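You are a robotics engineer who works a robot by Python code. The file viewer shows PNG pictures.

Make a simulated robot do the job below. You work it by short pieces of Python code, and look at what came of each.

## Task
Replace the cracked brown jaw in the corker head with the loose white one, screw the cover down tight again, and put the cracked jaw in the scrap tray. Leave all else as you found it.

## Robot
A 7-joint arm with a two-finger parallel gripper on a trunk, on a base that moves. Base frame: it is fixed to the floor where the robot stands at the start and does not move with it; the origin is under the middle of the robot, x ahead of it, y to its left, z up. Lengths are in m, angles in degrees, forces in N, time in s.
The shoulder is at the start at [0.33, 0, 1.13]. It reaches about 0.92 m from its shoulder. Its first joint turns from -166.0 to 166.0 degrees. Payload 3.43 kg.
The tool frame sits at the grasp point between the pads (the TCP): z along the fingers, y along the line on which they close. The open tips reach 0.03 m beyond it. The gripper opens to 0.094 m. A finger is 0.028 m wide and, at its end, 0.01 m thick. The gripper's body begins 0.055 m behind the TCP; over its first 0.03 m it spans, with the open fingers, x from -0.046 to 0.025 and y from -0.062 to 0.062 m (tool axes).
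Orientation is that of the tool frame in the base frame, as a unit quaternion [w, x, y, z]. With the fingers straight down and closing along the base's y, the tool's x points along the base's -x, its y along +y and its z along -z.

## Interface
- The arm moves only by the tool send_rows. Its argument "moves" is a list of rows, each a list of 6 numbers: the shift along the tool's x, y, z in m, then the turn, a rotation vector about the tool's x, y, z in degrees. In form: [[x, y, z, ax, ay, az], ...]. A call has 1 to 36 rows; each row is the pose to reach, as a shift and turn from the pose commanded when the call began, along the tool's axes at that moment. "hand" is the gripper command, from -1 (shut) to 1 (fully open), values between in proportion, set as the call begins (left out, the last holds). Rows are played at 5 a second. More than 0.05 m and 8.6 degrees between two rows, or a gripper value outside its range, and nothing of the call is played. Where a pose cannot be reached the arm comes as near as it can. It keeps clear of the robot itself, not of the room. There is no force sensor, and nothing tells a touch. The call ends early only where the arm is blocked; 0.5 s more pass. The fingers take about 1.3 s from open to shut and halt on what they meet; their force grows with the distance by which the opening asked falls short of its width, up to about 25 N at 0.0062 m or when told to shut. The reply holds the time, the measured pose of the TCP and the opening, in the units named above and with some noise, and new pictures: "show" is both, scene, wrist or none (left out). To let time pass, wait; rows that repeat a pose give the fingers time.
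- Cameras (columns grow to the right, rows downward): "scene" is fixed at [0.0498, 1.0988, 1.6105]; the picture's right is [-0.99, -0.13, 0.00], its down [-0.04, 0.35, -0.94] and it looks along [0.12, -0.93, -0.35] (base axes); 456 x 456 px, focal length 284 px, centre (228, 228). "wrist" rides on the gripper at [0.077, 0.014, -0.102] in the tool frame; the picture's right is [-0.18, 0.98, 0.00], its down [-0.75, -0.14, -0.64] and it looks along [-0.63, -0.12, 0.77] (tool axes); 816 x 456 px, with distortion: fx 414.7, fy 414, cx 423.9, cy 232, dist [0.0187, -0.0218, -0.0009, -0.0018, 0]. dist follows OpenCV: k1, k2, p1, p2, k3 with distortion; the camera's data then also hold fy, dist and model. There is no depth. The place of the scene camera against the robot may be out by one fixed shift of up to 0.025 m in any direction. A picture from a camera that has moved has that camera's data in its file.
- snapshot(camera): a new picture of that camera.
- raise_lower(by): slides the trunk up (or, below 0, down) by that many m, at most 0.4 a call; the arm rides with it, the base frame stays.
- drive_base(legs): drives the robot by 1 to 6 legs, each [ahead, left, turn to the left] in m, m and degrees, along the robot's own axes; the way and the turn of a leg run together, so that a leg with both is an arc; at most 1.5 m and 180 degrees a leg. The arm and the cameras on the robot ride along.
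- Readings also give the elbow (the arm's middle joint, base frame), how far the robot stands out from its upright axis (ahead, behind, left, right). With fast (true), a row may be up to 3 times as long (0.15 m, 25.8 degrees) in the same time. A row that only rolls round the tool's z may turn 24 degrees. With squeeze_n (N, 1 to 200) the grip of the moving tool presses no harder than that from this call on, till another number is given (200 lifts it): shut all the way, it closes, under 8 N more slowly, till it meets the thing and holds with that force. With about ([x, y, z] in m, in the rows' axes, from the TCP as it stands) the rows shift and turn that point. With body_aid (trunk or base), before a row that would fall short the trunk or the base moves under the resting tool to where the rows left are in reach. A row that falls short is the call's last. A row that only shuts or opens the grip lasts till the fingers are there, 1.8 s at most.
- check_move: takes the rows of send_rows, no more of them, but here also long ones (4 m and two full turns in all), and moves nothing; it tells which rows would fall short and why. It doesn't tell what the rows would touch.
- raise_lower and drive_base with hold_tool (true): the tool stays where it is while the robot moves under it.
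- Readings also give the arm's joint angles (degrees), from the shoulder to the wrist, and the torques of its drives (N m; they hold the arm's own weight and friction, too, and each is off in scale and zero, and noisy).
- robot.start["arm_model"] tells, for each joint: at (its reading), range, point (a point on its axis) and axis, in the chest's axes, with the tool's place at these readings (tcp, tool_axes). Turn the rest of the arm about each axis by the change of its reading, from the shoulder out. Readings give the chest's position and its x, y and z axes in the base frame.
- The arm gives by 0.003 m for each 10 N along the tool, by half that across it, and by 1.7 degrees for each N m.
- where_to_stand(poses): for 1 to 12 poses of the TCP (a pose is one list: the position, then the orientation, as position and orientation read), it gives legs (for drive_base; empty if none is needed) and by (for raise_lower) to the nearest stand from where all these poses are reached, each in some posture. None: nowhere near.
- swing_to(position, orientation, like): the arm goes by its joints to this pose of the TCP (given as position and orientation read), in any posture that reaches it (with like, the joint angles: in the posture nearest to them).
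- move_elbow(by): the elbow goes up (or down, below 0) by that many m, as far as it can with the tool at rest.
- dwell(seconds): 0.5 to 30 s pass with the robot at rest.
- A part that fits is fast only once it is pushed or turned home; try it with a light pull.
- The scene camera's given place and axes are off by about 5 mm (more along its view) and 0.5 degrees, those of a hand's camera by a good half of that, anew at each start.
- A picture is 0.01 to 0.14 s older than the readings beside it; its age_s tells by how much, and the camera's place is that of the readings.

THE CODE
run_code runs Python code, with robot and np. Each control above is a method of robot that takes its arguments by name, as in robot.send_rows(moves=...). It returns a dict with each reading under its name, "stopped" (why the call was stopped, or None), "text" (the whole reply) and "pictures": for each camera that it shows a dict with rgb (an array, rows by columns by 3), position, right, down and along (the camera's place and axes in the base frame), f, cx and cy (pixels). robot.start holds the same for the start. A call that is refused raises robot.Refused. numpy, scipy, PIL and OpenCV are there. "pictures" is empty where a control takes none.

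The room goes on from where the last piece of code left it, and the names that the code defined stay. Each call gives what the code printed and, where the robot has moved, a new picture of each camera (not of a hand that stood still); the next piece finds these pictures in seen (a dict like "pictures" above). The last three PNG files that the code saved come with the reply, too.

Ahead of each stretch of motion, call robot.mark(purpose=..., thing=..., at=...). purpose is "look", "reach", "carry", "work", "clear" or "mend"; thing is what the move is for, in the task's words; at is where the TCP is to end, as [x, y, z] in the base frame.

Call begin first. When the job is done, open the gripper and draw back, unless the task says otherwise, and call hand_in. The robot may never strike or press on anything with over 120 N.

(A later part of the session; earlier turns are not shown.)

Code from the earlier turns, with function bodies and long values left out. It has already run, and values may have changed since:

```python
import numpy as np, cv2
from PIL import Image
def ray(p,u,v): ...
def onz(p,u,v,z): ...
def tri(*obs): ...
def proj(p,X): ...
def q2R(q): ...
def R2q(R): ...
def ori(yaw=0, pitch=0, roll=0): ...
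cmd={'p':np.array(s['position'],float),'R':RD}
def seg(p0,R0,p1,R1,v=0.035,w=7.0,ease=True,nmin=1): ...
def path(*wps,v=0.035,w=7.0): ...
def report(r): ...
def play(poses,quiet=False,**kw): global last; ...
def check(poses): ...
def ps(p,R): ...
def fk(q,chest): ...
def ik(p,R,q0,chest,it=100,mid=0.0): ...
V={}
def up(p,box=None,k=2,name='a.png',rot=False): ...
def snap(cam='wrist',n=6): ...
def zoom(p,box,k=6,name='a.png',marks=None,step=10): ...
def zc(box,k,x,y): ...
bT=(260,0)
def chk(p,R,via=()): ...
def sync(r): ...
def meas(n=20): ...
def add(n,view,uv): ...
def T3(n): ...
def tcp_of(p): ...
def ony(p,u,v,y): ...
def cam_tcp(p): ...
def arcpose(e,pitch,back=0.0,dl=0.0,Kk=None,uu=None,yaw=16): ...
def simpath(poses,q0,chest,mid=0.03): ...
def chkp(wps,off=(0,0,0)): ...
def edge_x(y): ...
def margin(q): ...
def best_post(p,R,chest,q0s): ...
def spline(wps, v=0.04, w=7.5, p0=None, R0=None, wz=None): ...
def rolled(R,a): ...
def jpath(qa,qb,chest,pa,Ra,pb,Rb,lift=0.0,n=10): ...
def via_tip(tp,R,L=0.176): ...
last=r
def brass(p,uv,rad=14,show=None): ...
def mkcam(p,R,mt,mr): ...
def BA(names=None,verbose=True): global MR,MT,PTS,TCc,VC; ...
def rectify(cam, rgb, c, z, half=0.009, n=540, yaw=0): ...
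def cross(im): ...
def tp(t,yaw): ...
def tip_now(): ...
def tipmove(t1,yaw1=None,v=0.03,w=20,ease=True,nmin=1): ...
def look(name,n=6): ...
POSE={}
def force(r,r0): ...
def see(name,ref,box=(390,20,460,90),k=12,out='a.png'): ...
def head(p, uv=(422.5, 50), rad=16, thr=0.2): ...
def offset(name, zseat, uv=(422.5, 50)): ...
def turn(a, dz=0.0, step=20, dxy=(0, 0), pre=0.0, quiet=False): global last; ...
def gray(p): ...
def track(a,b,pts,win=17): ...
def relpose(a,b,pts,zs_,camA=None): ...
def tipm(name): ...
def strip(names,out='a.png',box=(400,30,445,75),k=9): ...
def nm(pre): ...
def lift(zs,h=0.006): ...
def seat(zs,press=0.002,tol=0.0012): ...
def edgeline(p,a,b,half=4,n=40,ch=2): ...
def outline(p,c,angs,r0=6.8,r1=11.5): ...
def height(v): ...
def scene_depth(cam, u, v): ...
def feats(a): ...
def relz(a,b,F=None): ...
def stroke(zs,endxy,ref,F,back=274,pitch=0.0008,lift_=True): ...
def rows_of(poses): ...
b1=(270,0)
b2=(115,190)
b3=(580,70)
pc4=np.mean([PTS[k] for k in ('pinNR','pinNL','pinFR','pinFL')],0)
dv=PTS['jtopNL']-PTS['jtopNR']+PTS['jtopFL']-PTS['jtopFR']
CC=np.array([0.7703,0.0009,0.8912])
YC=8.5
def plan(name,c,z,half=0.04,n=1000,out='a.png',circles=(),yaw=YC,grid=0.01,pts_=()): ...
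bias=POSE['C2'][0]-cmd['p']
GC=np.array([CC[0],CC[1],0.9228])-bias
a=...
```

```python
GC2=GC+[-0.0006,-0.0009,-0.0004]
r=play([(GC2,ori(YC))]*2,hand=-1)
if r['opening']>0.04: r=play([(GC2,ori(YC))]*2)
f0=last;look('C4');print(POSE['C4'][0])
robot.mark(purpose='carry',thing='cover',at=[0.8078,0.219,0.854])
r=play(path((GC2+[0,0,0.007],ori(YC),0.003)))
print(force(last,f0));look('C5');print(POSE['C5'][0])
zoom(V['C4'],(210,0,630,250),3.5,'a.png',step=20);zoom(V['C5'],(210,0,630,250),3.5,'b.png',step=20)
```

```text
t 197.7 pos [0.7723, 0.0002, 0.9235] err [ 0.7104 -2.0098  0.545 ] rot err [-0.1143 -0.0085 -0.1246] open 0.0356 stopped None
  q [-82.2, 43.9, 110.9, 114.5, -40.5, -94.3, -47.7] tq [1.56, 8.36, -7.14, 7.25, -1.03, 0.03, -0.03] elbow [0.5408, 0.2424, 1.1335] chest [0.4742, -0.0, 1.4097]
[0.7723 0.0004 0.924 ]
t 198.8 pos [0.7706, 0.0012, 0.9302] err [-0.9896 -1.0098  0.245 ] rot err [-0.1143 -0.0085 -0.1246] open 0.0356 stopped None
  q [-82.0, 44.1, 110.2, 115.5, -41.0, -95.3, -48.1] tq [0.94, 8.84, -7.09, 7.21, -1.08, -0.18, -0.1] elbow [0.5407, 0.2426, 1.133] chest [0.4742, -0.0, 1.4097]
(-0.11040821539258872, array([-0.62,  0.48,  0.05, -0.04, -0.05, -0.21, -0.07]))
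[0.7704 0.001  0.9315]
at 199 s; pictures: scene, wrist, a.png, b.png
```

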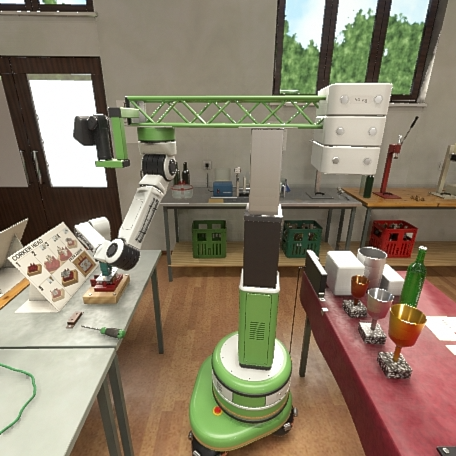

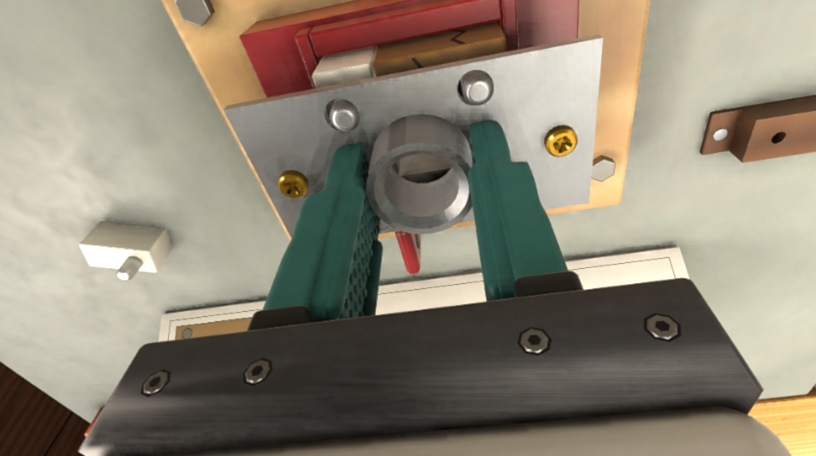

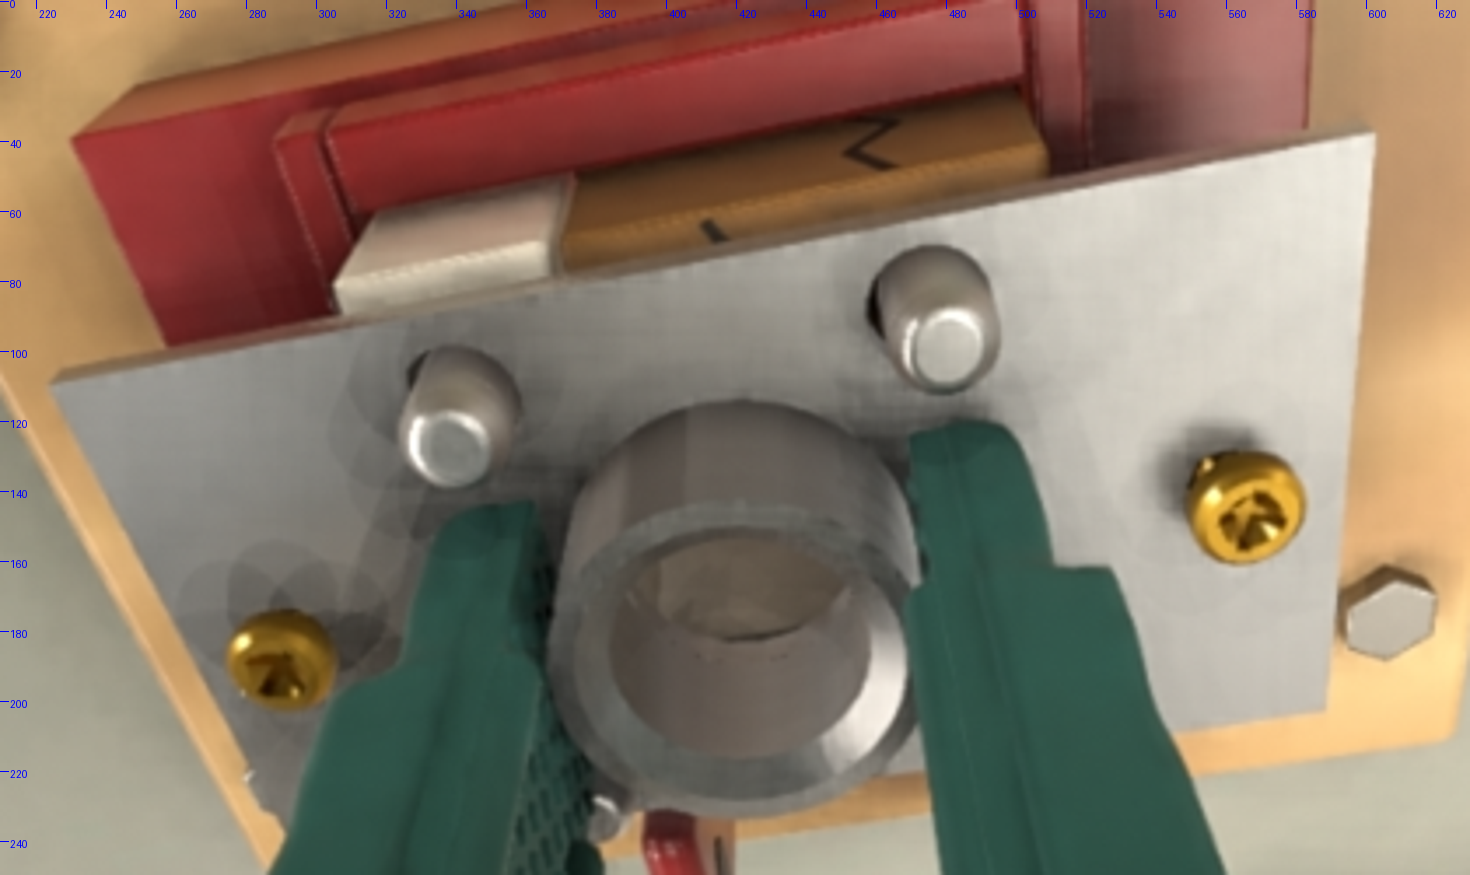

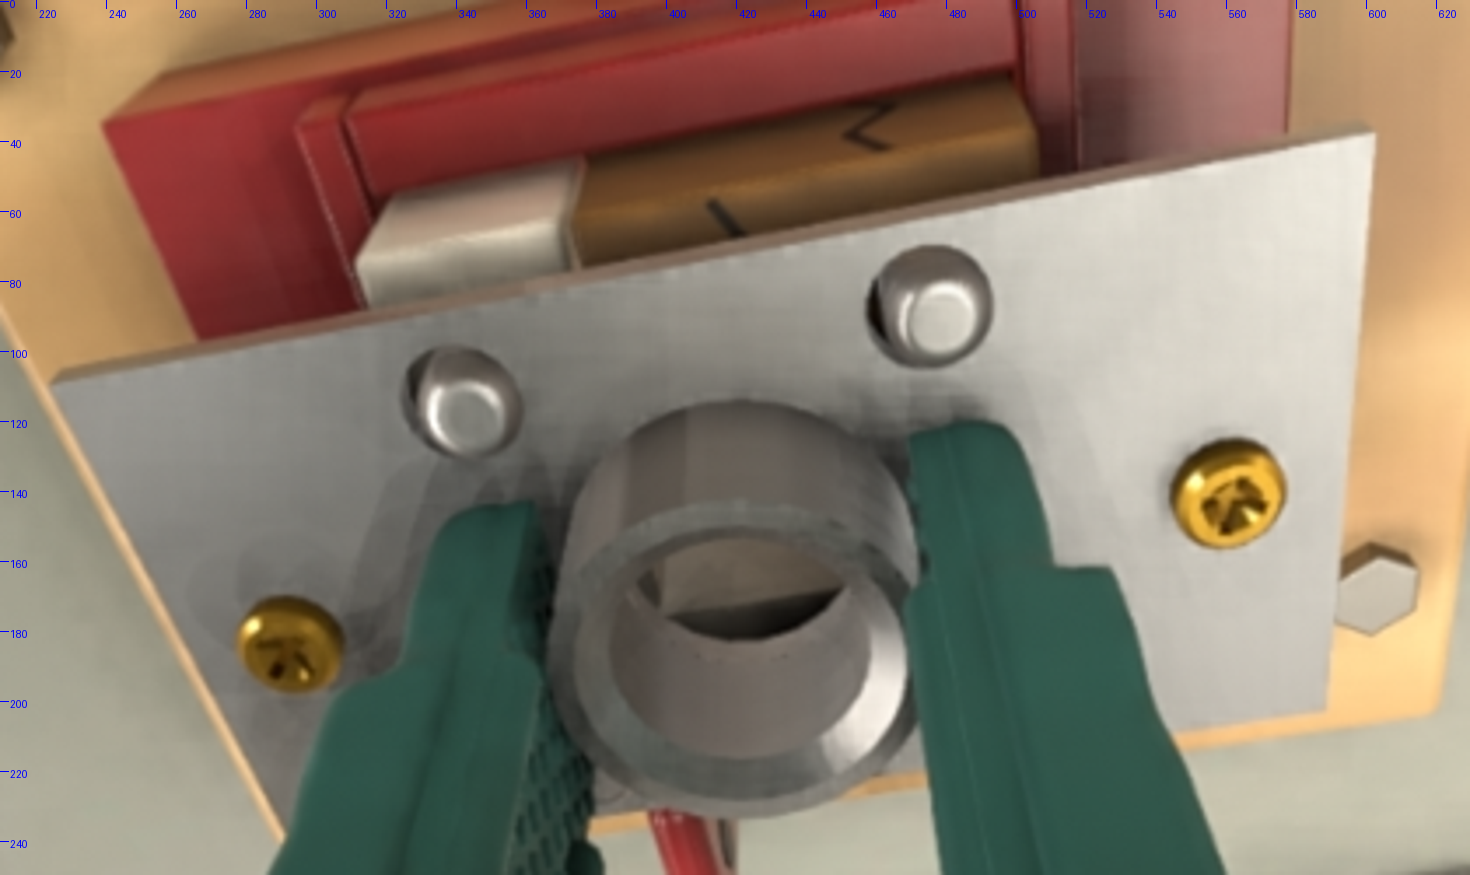

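```python
r=play(path((GC2+[0,0.0004,0.018],ori(YC),0.004)))
look('C6');print(POSE['C6'][0])
zoom(V['C6'],(210,0,630,250),3.5,'a.png',step=20)
```

```text
t 200.2 pos [0.7706, 0.0033, 0.9417] err [-0.9896  0.6902  0.745 ] rot err [-0.1143 -0.0085 -0.1246] open 0.0356 stopped None
  q [-81.9, 44.5, 109.3, 116.9, -41.8, -96.6, -48.5] tq [1.94, 9.29, -7.26, 7.14, -1.16, -0.15, -0.05] elbow [0.544, 0.2436, 1.1369] chest [0.4742, -0.0, 1.4097]
[0.7704 0.0024 0.942 ]
at 200 s; pictures: scene, wrist, a.png
```

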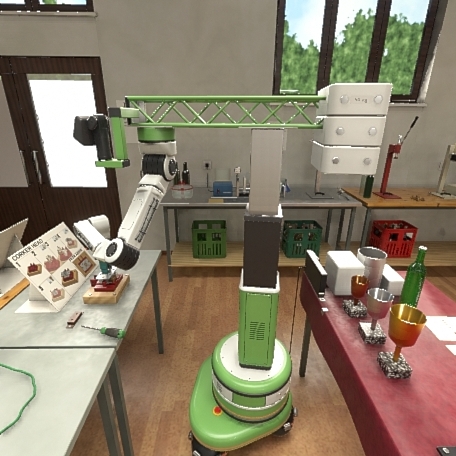

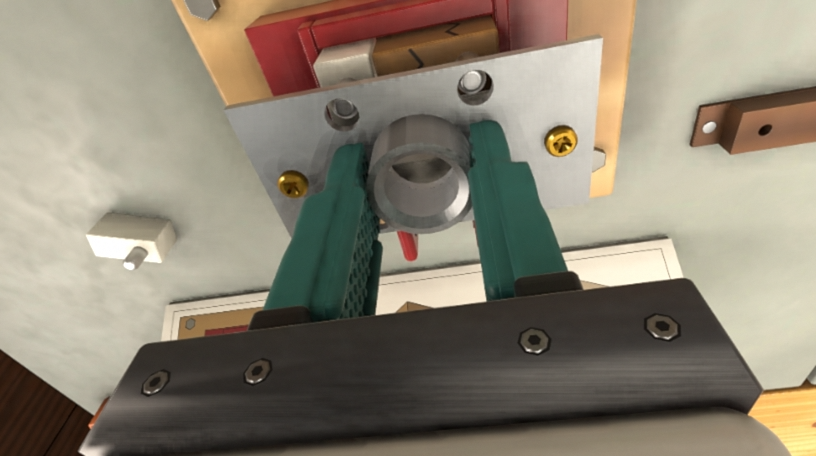

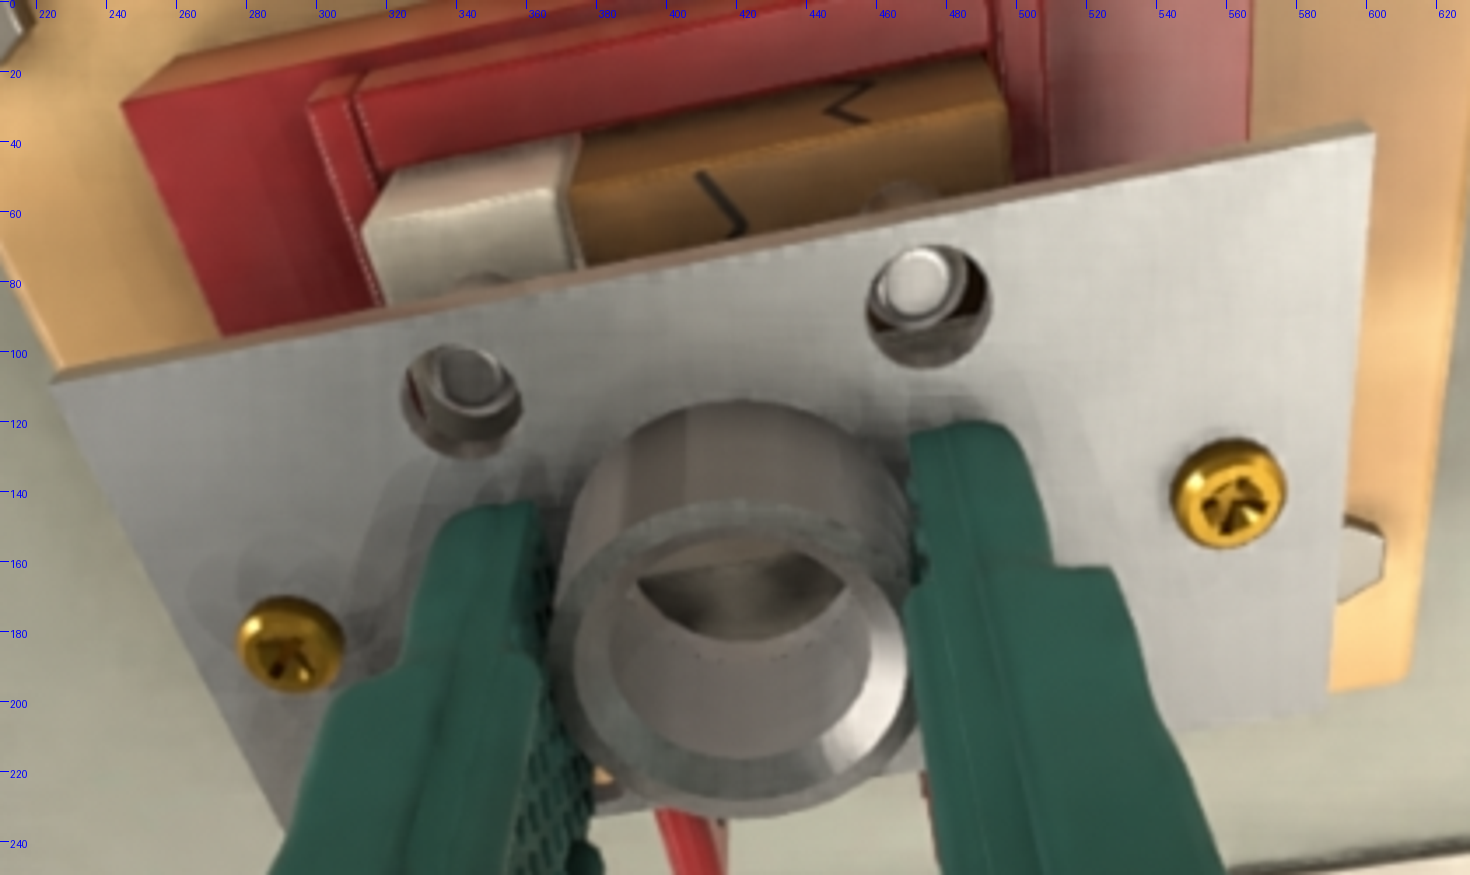

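```python
BK=np.mean([PTS[k] for k in ('rc1','rc2','rc3','rc4')],0);print(BK)
ex=np.array([np.cos(np.radians(YC)),np.sin(np.radians(YC)),0]);ey=np.array([-ex[1],ex[0],0])
GB=np.array([BK[0],BK[1],0.8536])+0.001*ex+[0.001,0.001,0]
P=spline([(GC2+[0,0.002,0.045],ori(YC),0.015),(np.array([0.79,0.12,0.965]),ori(YC),0.03),(GB+[-0.002,-0.01,0.06],ori(YC),0.03),(GB+[0,0,0.018],ori(YC),0.018),(GB+[0,0,0.006],ori(YC),0.008)])
check(P);r=play(P);f0=last
look('B1');print(POSE['B1'][0])
sc=snap('scene');zoom(sc,(30,270,120,340),12,'a.png')
```

```text
[0.808  0.219  0.8177]
every row is in reach
t 203.7 pos [0.8086, 0.2176, 0.8572] err [-1.3717 -2.5312 -2.4   ] rot err [-0.1143 -0.0085 -0.1246] open 0.0356 stopped None
  q [-91.9, 50.4, 105.1, 86.5, -50.0, -76.2, -13.5] tq [1.15, 13.89, -8.44, 6.13, -0.9, -0.04, -0.1] elbow [0.501, 0.2796, 1.1658] chest [0.4742, 0.0001, 1.4094]
[0.8086 0.2182 0.857 ]
at 204 s; pictures: scene, wrist, a.png
```

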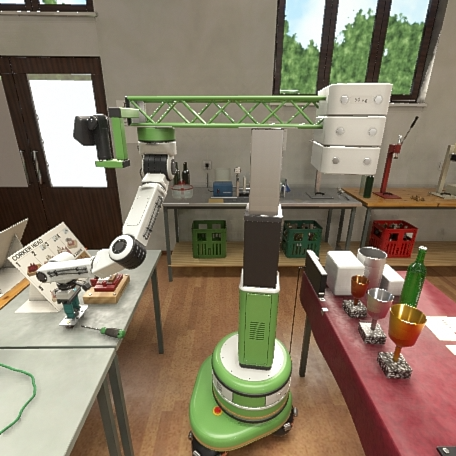

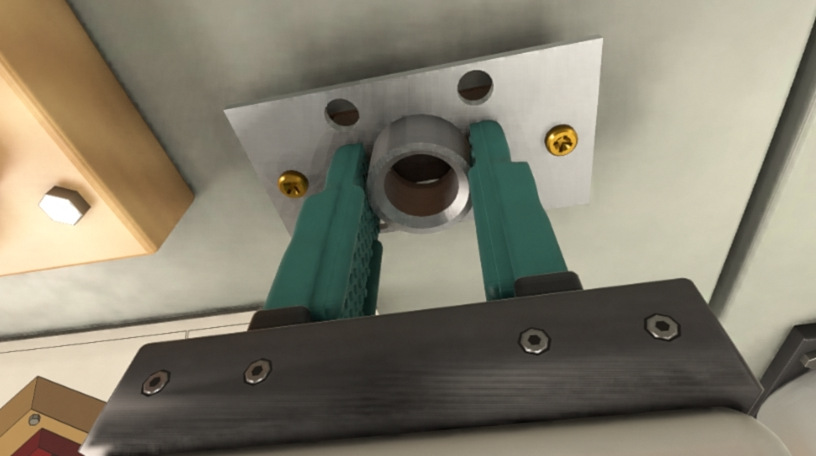

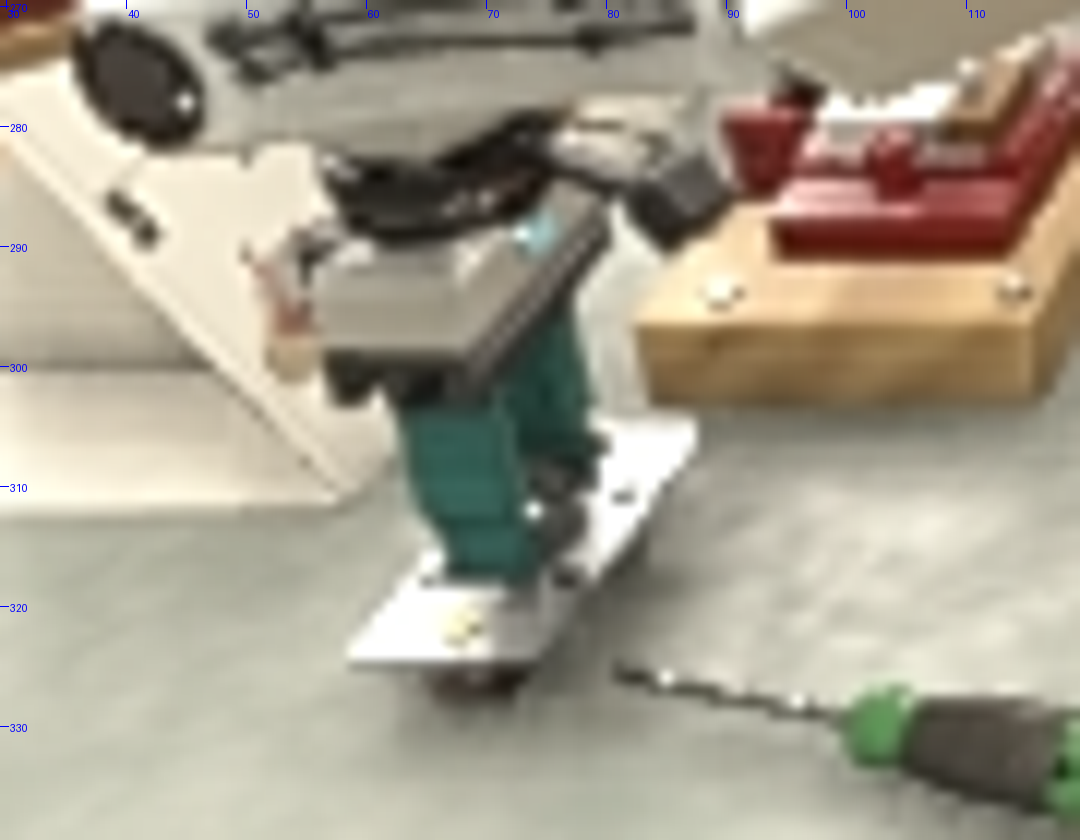

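```python
GB2=cmd['p']+[0,0.0005,-0.0042]
r=play(path((GB2,ori(YC),0.003)));print(force(last,f0));look('B2',3)
robot.mark(purpose='clear',thing='cover',at=[float(a) for a in GB2+[0,0,0.05]])
r=play([(GB2,ori(YC))],hand=0.0);look('B3',3)
zoom(V['B2'],(210,0,630,250),3,'a.png',step=20);zoom(V['B3'],(210,0,630,250),3,'b.png',step=20)
```

```text
t 204.4 pos [0.8081, 0.2192, 0.8566] err [-1.8717 -1.4312  1.2   ] rot err [-0.1143 -0.0085 -0.1246] open 0.0356 stopped None
  q [-91.8, 50.2, 105.1, 85.9, -50.0, -75.7, -13.1] tq [1.39, 13.62, -8.77, 5.87, -0.97, 0.0, -0.06] elbow [0.4991, 0.2795, 1.1651] chest [0.4742, 0.0001, 1.4094]
(-0.11336040015552351, array([ 0.24, -0.27, -0.33, -0.26, -0.07,  0.04,  0.04]))
t 205.6 pos [0.8083, 0.2193, 0.8563] err [-1.6717 -1.3312  0.9   ] rot err [-0.1143 -0.0085 -0.1246] open 0.0468 stopped None
  q [-91.8, 50.2, 105.1, 85.7, -50.0, -75.7, -13.0] tq [1.46, 13.15, -7.73, 4.71, -0.76, -0.04, -0.04] elbow [0.4991, 0.2795, 1.1651] chest [0.4741, 0.0001, 1.4094]
at 206 s; pictures: scene, wrist, a.png, b.png
```

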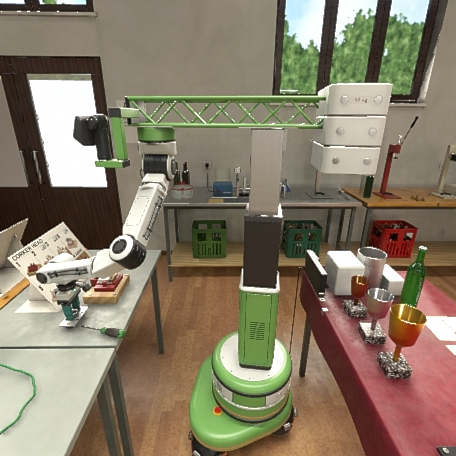

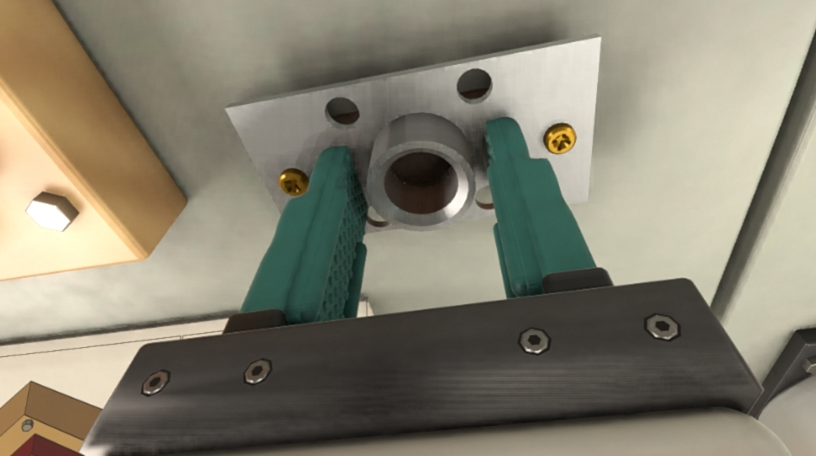

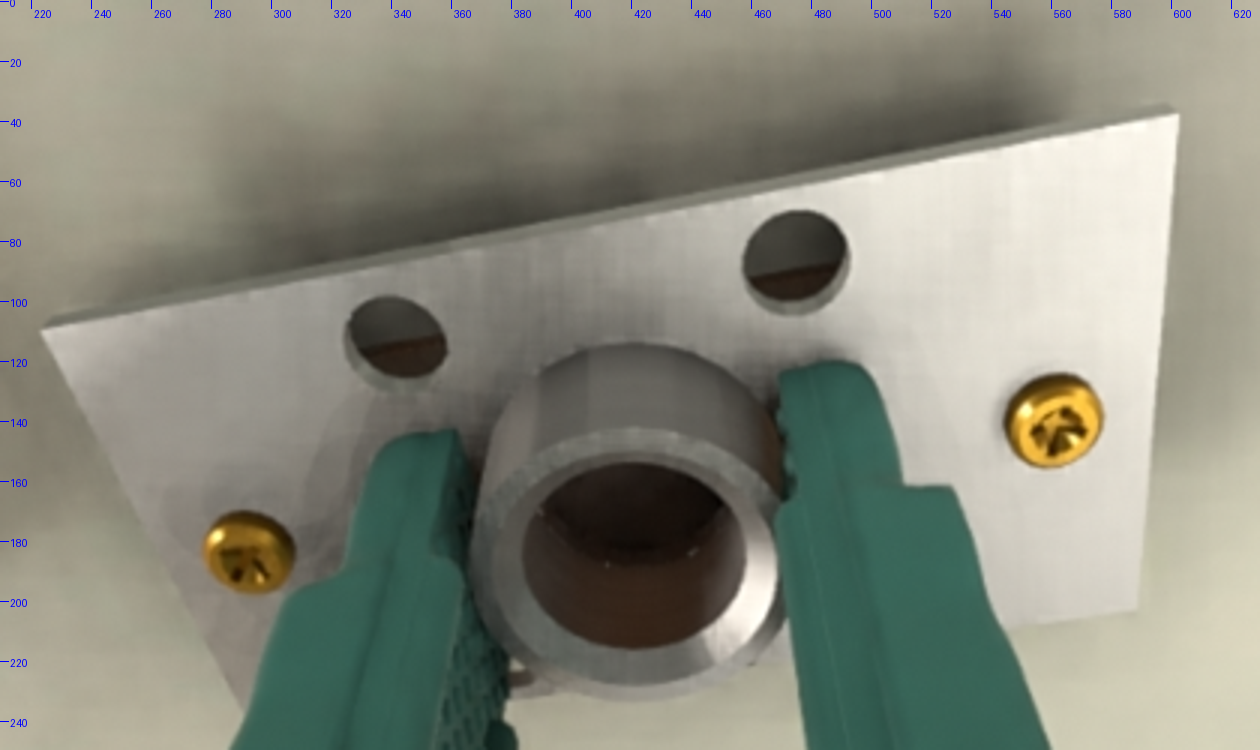

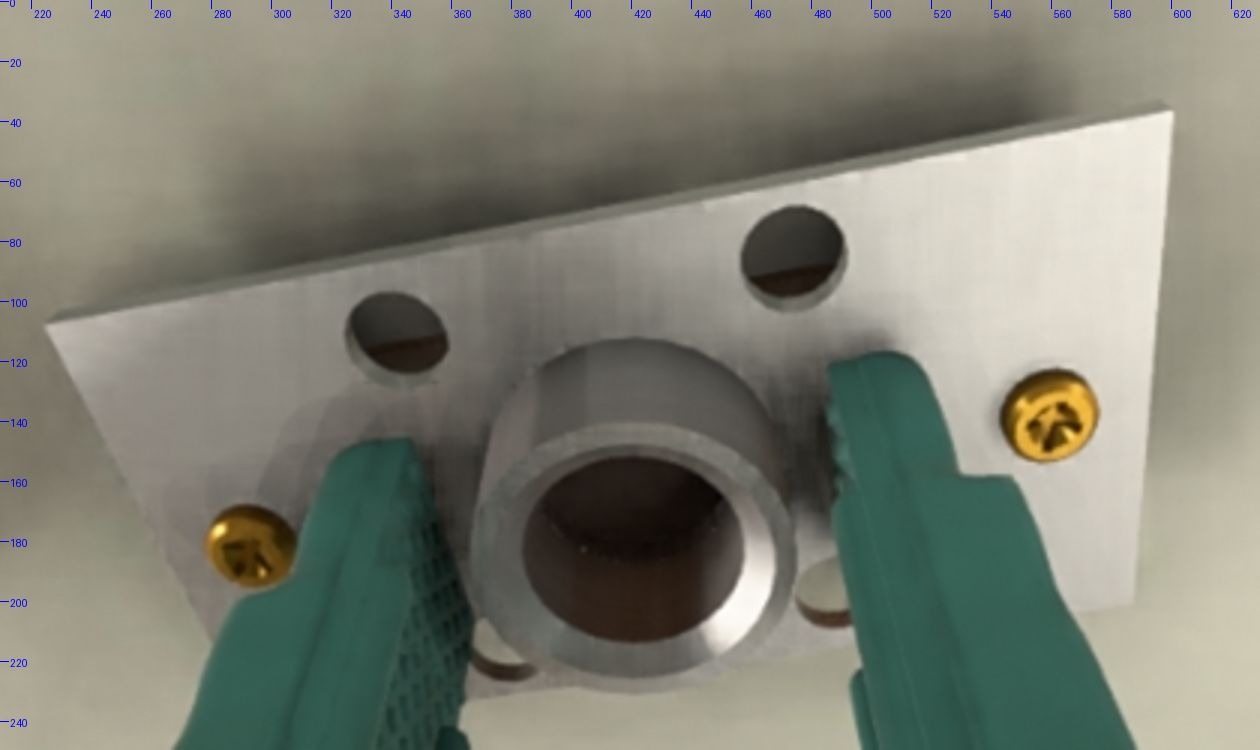

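```python
PN=PTS['pinNL'].copy()
robot.mark(purpose='reach',thing='cracked brown jaw',at=[float(PN[0]),float(PN[1]),0.9195])
P=spline([(GB2+[0,0,0.035],ori(YC),0.02),(np.array([0.79,0.15,0.955]),ori(YC)),(np.array([PN[0]+0.004,PN[1]+0.003,0.962]),ori(YC))])
r=play(P)
look('O1');up(V['O1'],None,2,'a.png',True)
```

```text
t 208.0 pos [0.7469, 0.022, 0.9624] err [-1.1892 -0.3786  0.4   ] rot err [-0.1143 -0.0085 -0.1246] open 0.0468 stopped None
  q [-87.9, 46.9, 111.1, 122.6, -43.5, -98.4, -47.9] tq [1.34, 8.62, -6.77, 5.98, -0.93, -0.09, 0.04] elbow [0.518, 0.2611, 1.1482] chest [0.4741, 0.0001, 1.4091]
at 208 s; pictures: scene, wrist, a.png
```

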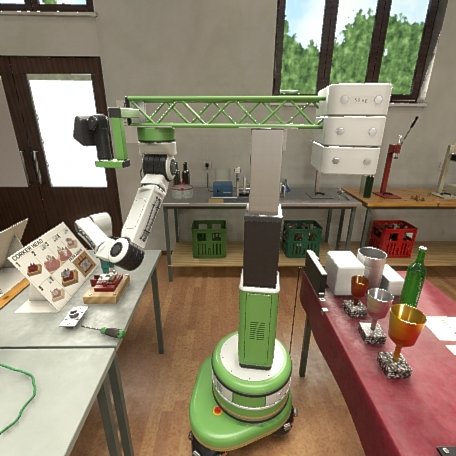

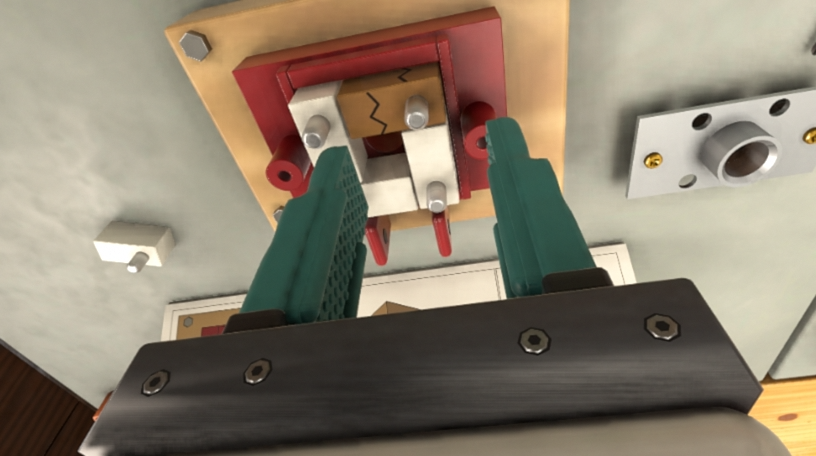

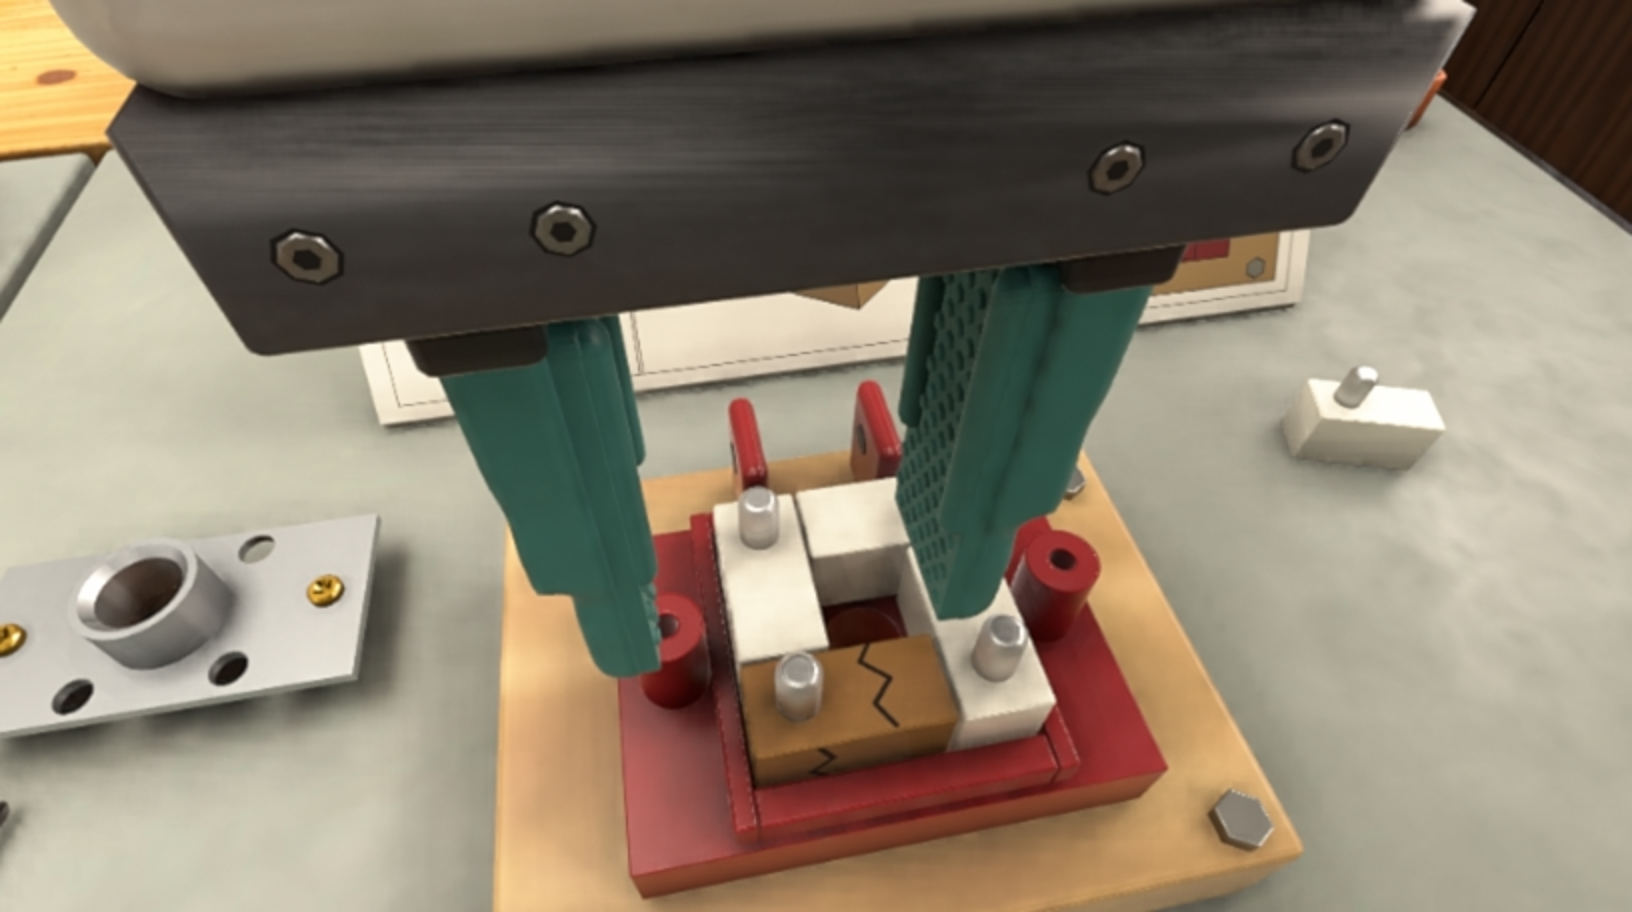

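```python
ZJ=0.8868
plan('O1',CC,ZJ,half=0.045,n=1200,pts_=[PTS['pinNL'],PTS['pinNR'],PTS['pinFL'],POSE['O1'][0]]);
plan('O1',CC,0.9012,half=0.045,n=900,pts_=[PTS['pinNL'],PTS['pinNR'],PTS['pinFL'],POSE['O1'][0]],out='b.png');
```

```text
at 208 s; pictures: a.png, b.png
```

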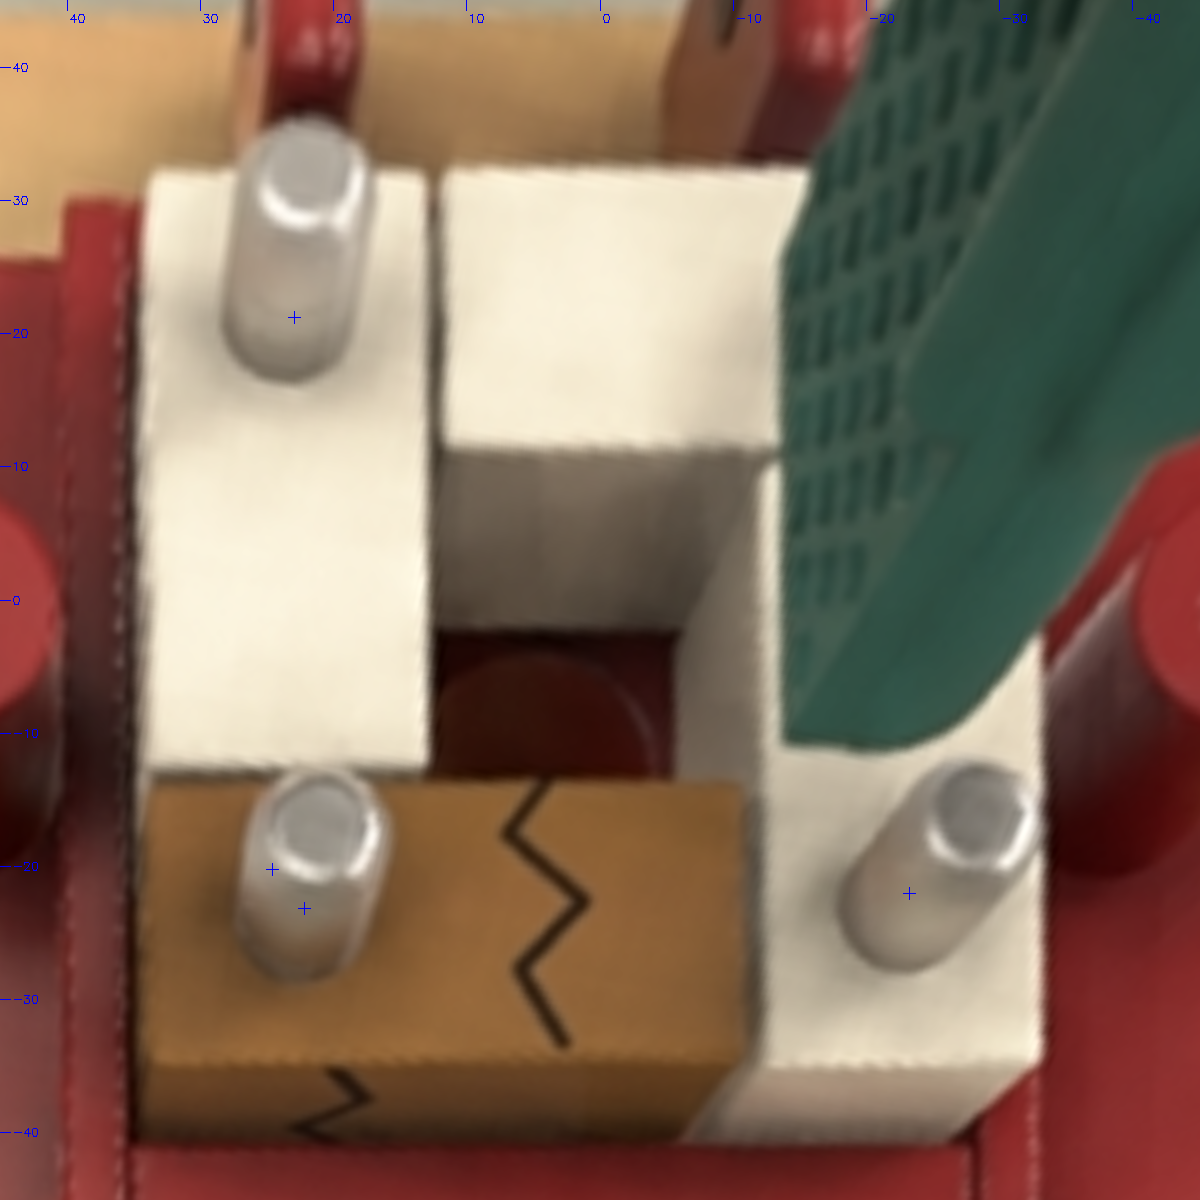

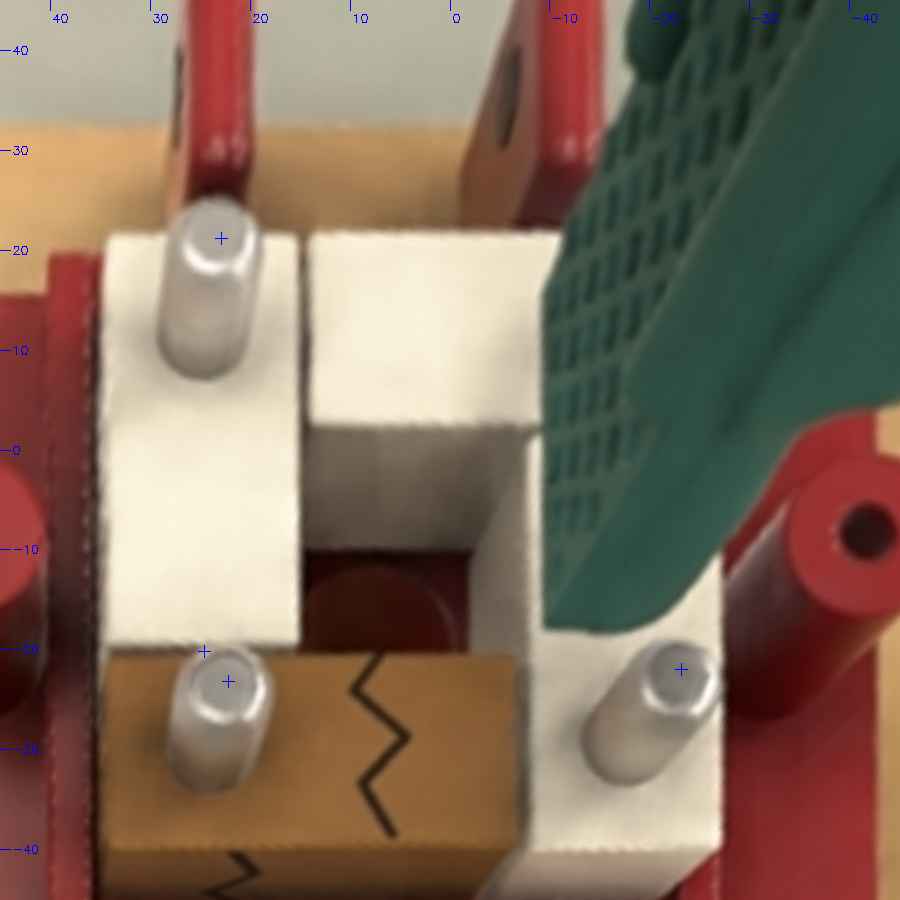

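```python
def cw(a,b,z): return np.array([CC[0],CC[1],0])+a*ex+b*ey+[0,0,z]
def wc(X): return np.array([(X-CC)@ex,(X-CC)@ey,X[2]])
bias=POSE['O1'][0]-cmd['p'];print(bias)
GP=cw(-0.0234,0.0226,0.9186)
r=play(path((GP-bias+[0,0,0.012],ori(YC),0.02),(GP-bias,ori(YC),0.008)),hand=-0.45)
look('O2');print(wc(POSE['O2'][0])*1000)
plan('O2',cw(-0.0234,0.0226,0),0.9012,half=0.03,n=800,pts_=[POSE['O2'][0]]);
```

```text
[-0.0014 -0.0002  0.0008]
t 209.3 pos [0.7445, 0.0179, 0.9184] err [-0.7519 -2.1229  0.6265] rot err [-0.1143 -0.0085 -0.1246] open 0.0257 stopped None
  q [-89.2, 45.6, 116.4, 117.6, -39.8, -92.5, -46.5] tq [1.72, 7.15, -5.37, 5.8, -0.64, 0.04, -0.07] elbow [0.5071, 0.2539, 1.1371] chest [0.474, 0.0001, 1.4092]
[-23.074   20.212  918.0196]
at 209 s; pictures: scene, wrist, a.png
```

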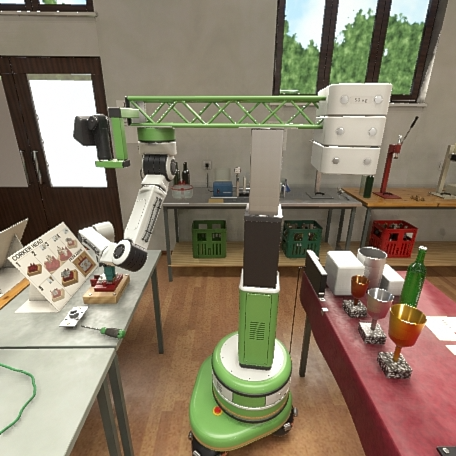

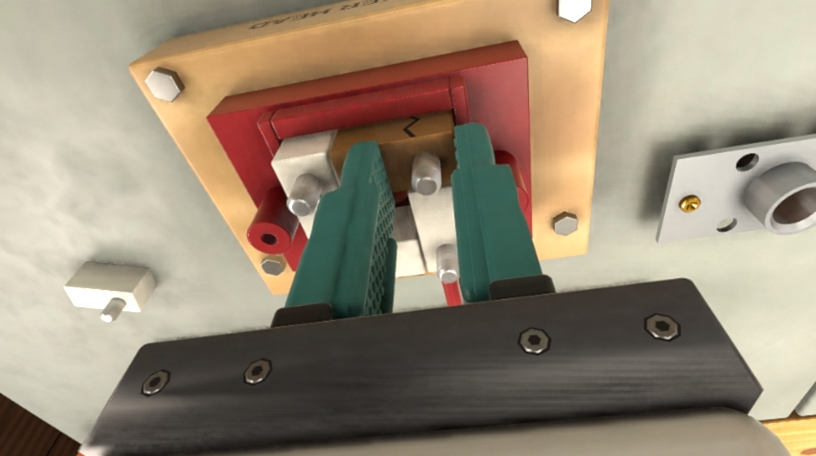

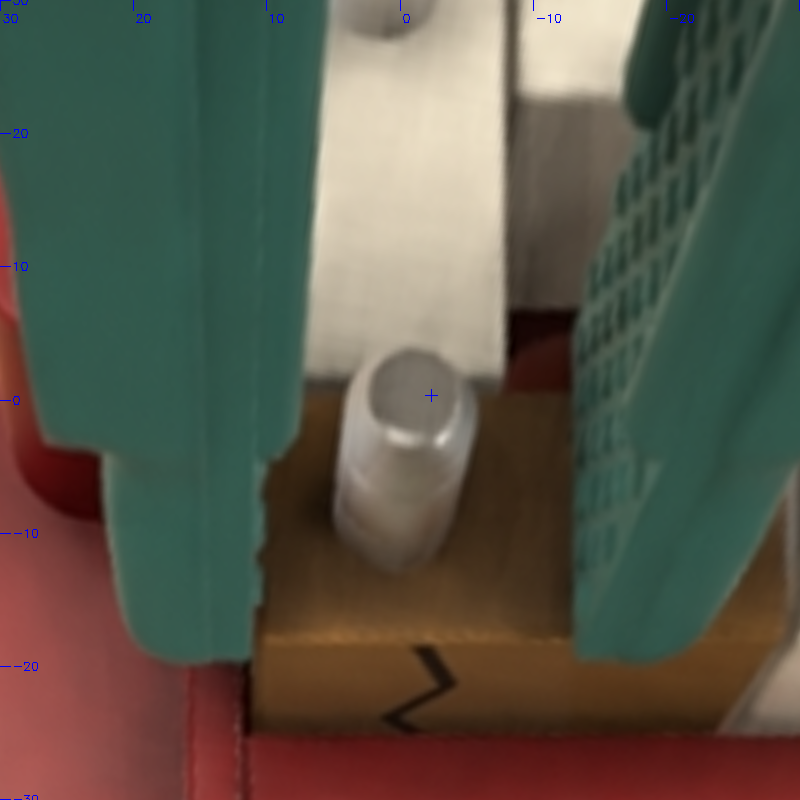

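```python
G2=cmd['p']+0.0012*ey
r=play([(G2,ori(YC))]*2,hand=-1)
if r['opening']>0.011: r=play([(G2,ori(YC))]*2)
look('O3');print(wc(POSE['O3'][0])*1000);f0=last
robot.mark(purpose='carry',thing='cracked brown jaw',at=[0.77,-0.17,0.857])
r=play(path((G2+[0,0,0.012],ori(YC),0.005)));print(force(last,f0))
look('O4');print(wc(POSE['O4'][0])*1000)
zoom(V['O3'],(250,50,540,260),4,'a.png',step=20);zoom(V['O4'],(250,50,540,260),4,'b.png',step=20)
```

```text
t 210.1 pos [0.744, 0.0194, 0.9186] err [-1.0746 -1.8097  0.8265] rot err [-0.1143 -0.0085 -0.1246] open 0.0086 stopped None
  q [-89.5, 45.8, 116.4, 117.7, -40.0, -92.3, -46.3] tq [1.34, 8.51, -6.14, 5.56, -0.69, -0.11, 0.01] elbow [0.5101, 0.2531, 1.1393] chest [0.4729, 0.0005, 1.4086]
[-23.368   22.3457 918.6161]
t 211.2 pos [0.7427, 0.0204, 0.9277] err [-2.3746 -0.8097 -2.0735] rot err [-0.1143 -0.0085 -0.1246] open 0.0086 stopped None
  q [-89.3, 46.2, 115.5, 119.0, -40.7, -93.8, -46.8] tq [1.28, 8.46, -7.0, 6.58, -0.98, -0.14, -0.04] elbow [0.5093, 0.2573, 1.1414] chest [0.4729, 0.0005, 1.4086]
(-4.267689517581939, array([-0.06, -0.05, -0.86,  1.02, -0.29, -0.03, -0.05]))
[-23.8924  22.7789 927.7874]
at 211 s; pictures: scene, wrist, a.png, b.png
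```

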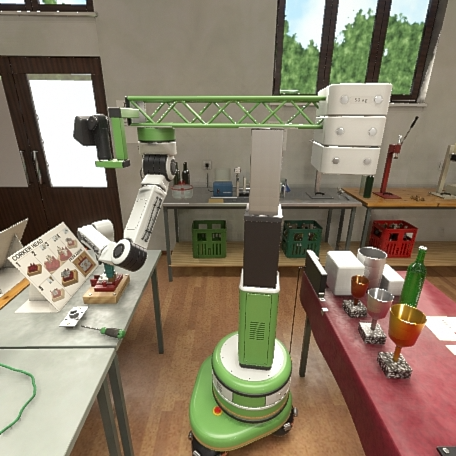

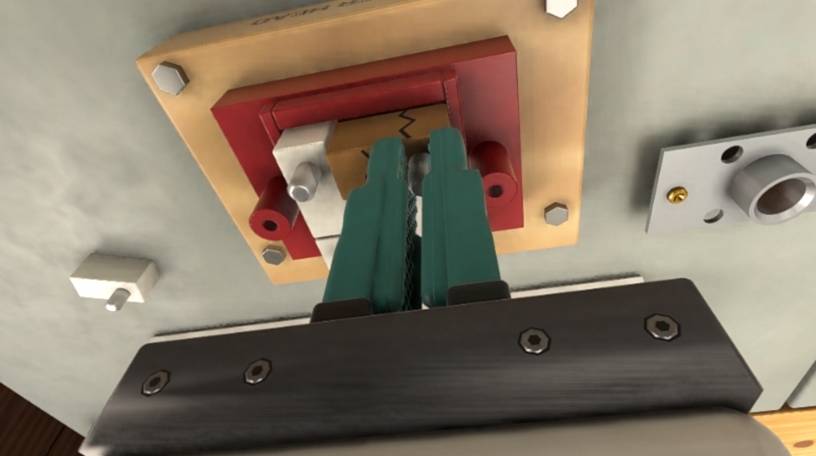

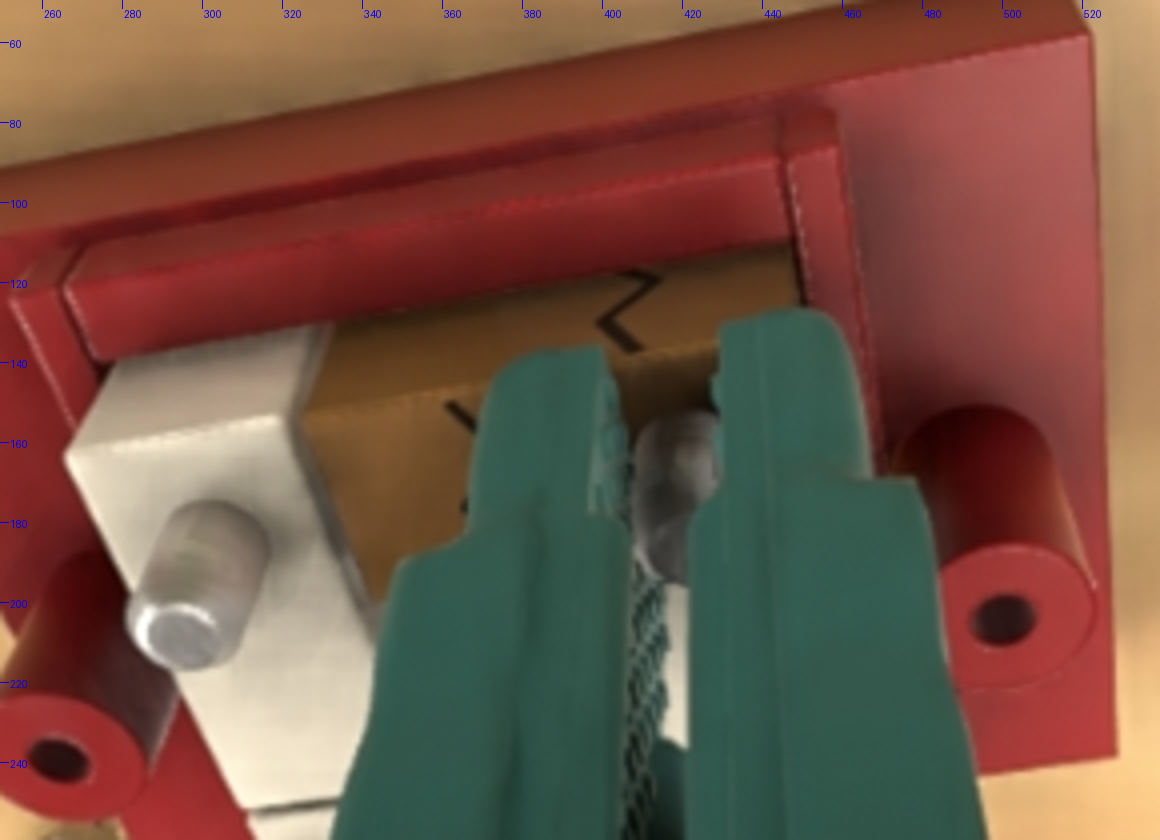

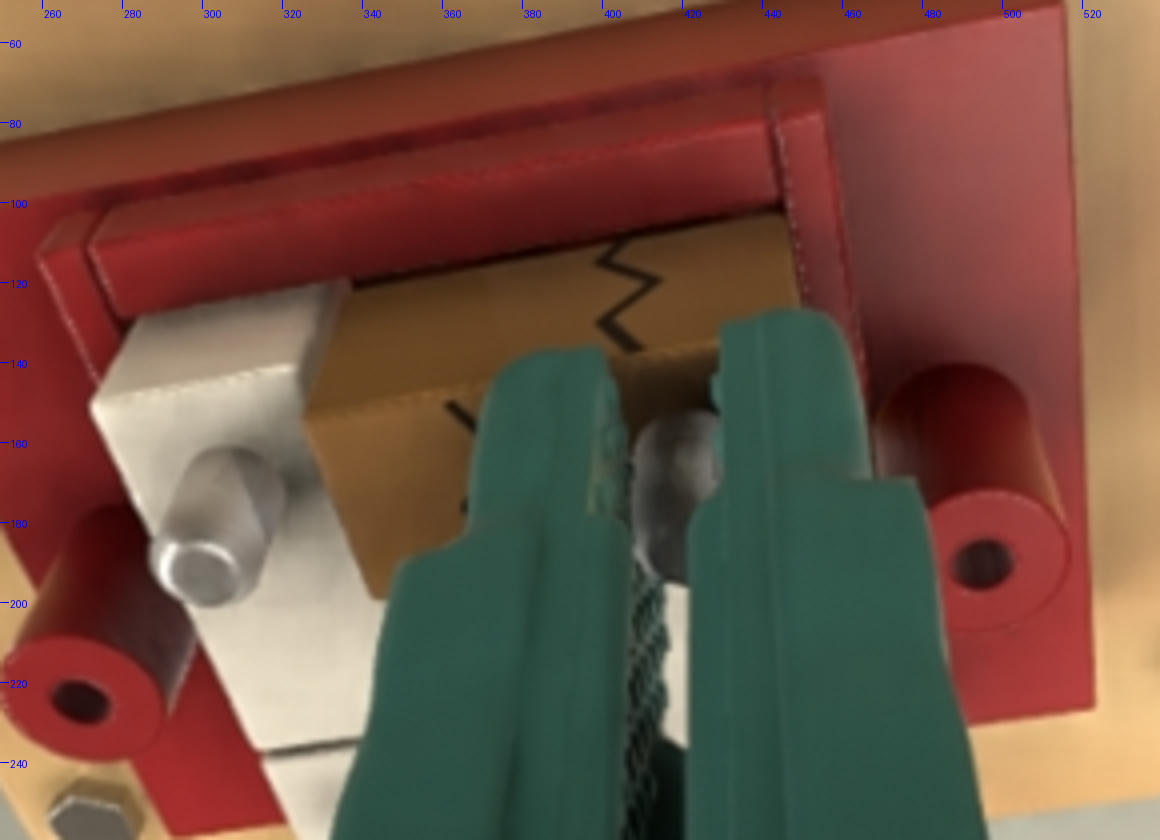

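```python
r=play(path((G2+[0.0005,0,0.033],ori(YC),0.009)))
look('O5');print(wc(POSE['O5'][0])*1000)
GT=np.array([0.80,-0.165,0.8576])
P=spline([(G2+[0,-0.003,0.058],ori(YC),0.02),(np.array([0.775,-0.10,0.975]),ori(YC),0.035),(GT+[0,0,0.06],ori(YC),0.03),(GT+[0,0,0.006],ori(YC),0.016)])
check(P);r=play(P);f0=last
look('T1');print(POSE['T1'][0])
zoom(V['O5'],(250,30,540,240),4,'a.png',step=20)
```

```text
t 212.3 pos [0.7444, 0.02, 0.95] err [-1.1746 -1.2097 -0.7735] rot err [-0.1143 -0.0085 -0.1246] open 0.0086 stopped None
  q [-88.5, 46.7, 113.0, 121.6, -42.4, -96.8, -47.7] tq [1.27, 7.74, -6.66, 6.44, -1.03, -0.16, -0.03] elbow [0.5145, 0.2595, 1.1425] chest [0.4729, 0.0005, 1.4086]
[-23.511   22.2959 949.597 ]
every row is in reach
t 215.6 pos [0.798, -0.1663, 0.8619] err [-2.  -1.3 -1.7] rot err [ 0.1143  0.0085 -0.1246] open 0.0086 stopped None
  q [-45.7, 36.2, 100.1, 95.4, -35.5, -88.5, -64.0] tq [1.35, 8.69, -6.59, 7.05, -0.89, -0.04, 0.01] elbow [0.6485, 0.1295, 1.1097] chest [0.4734, 0.0012, 1.4114]
[ 0.7984 -0.1664  0.8623]
at 216 s; pictures: scene, wrist, a.png
```

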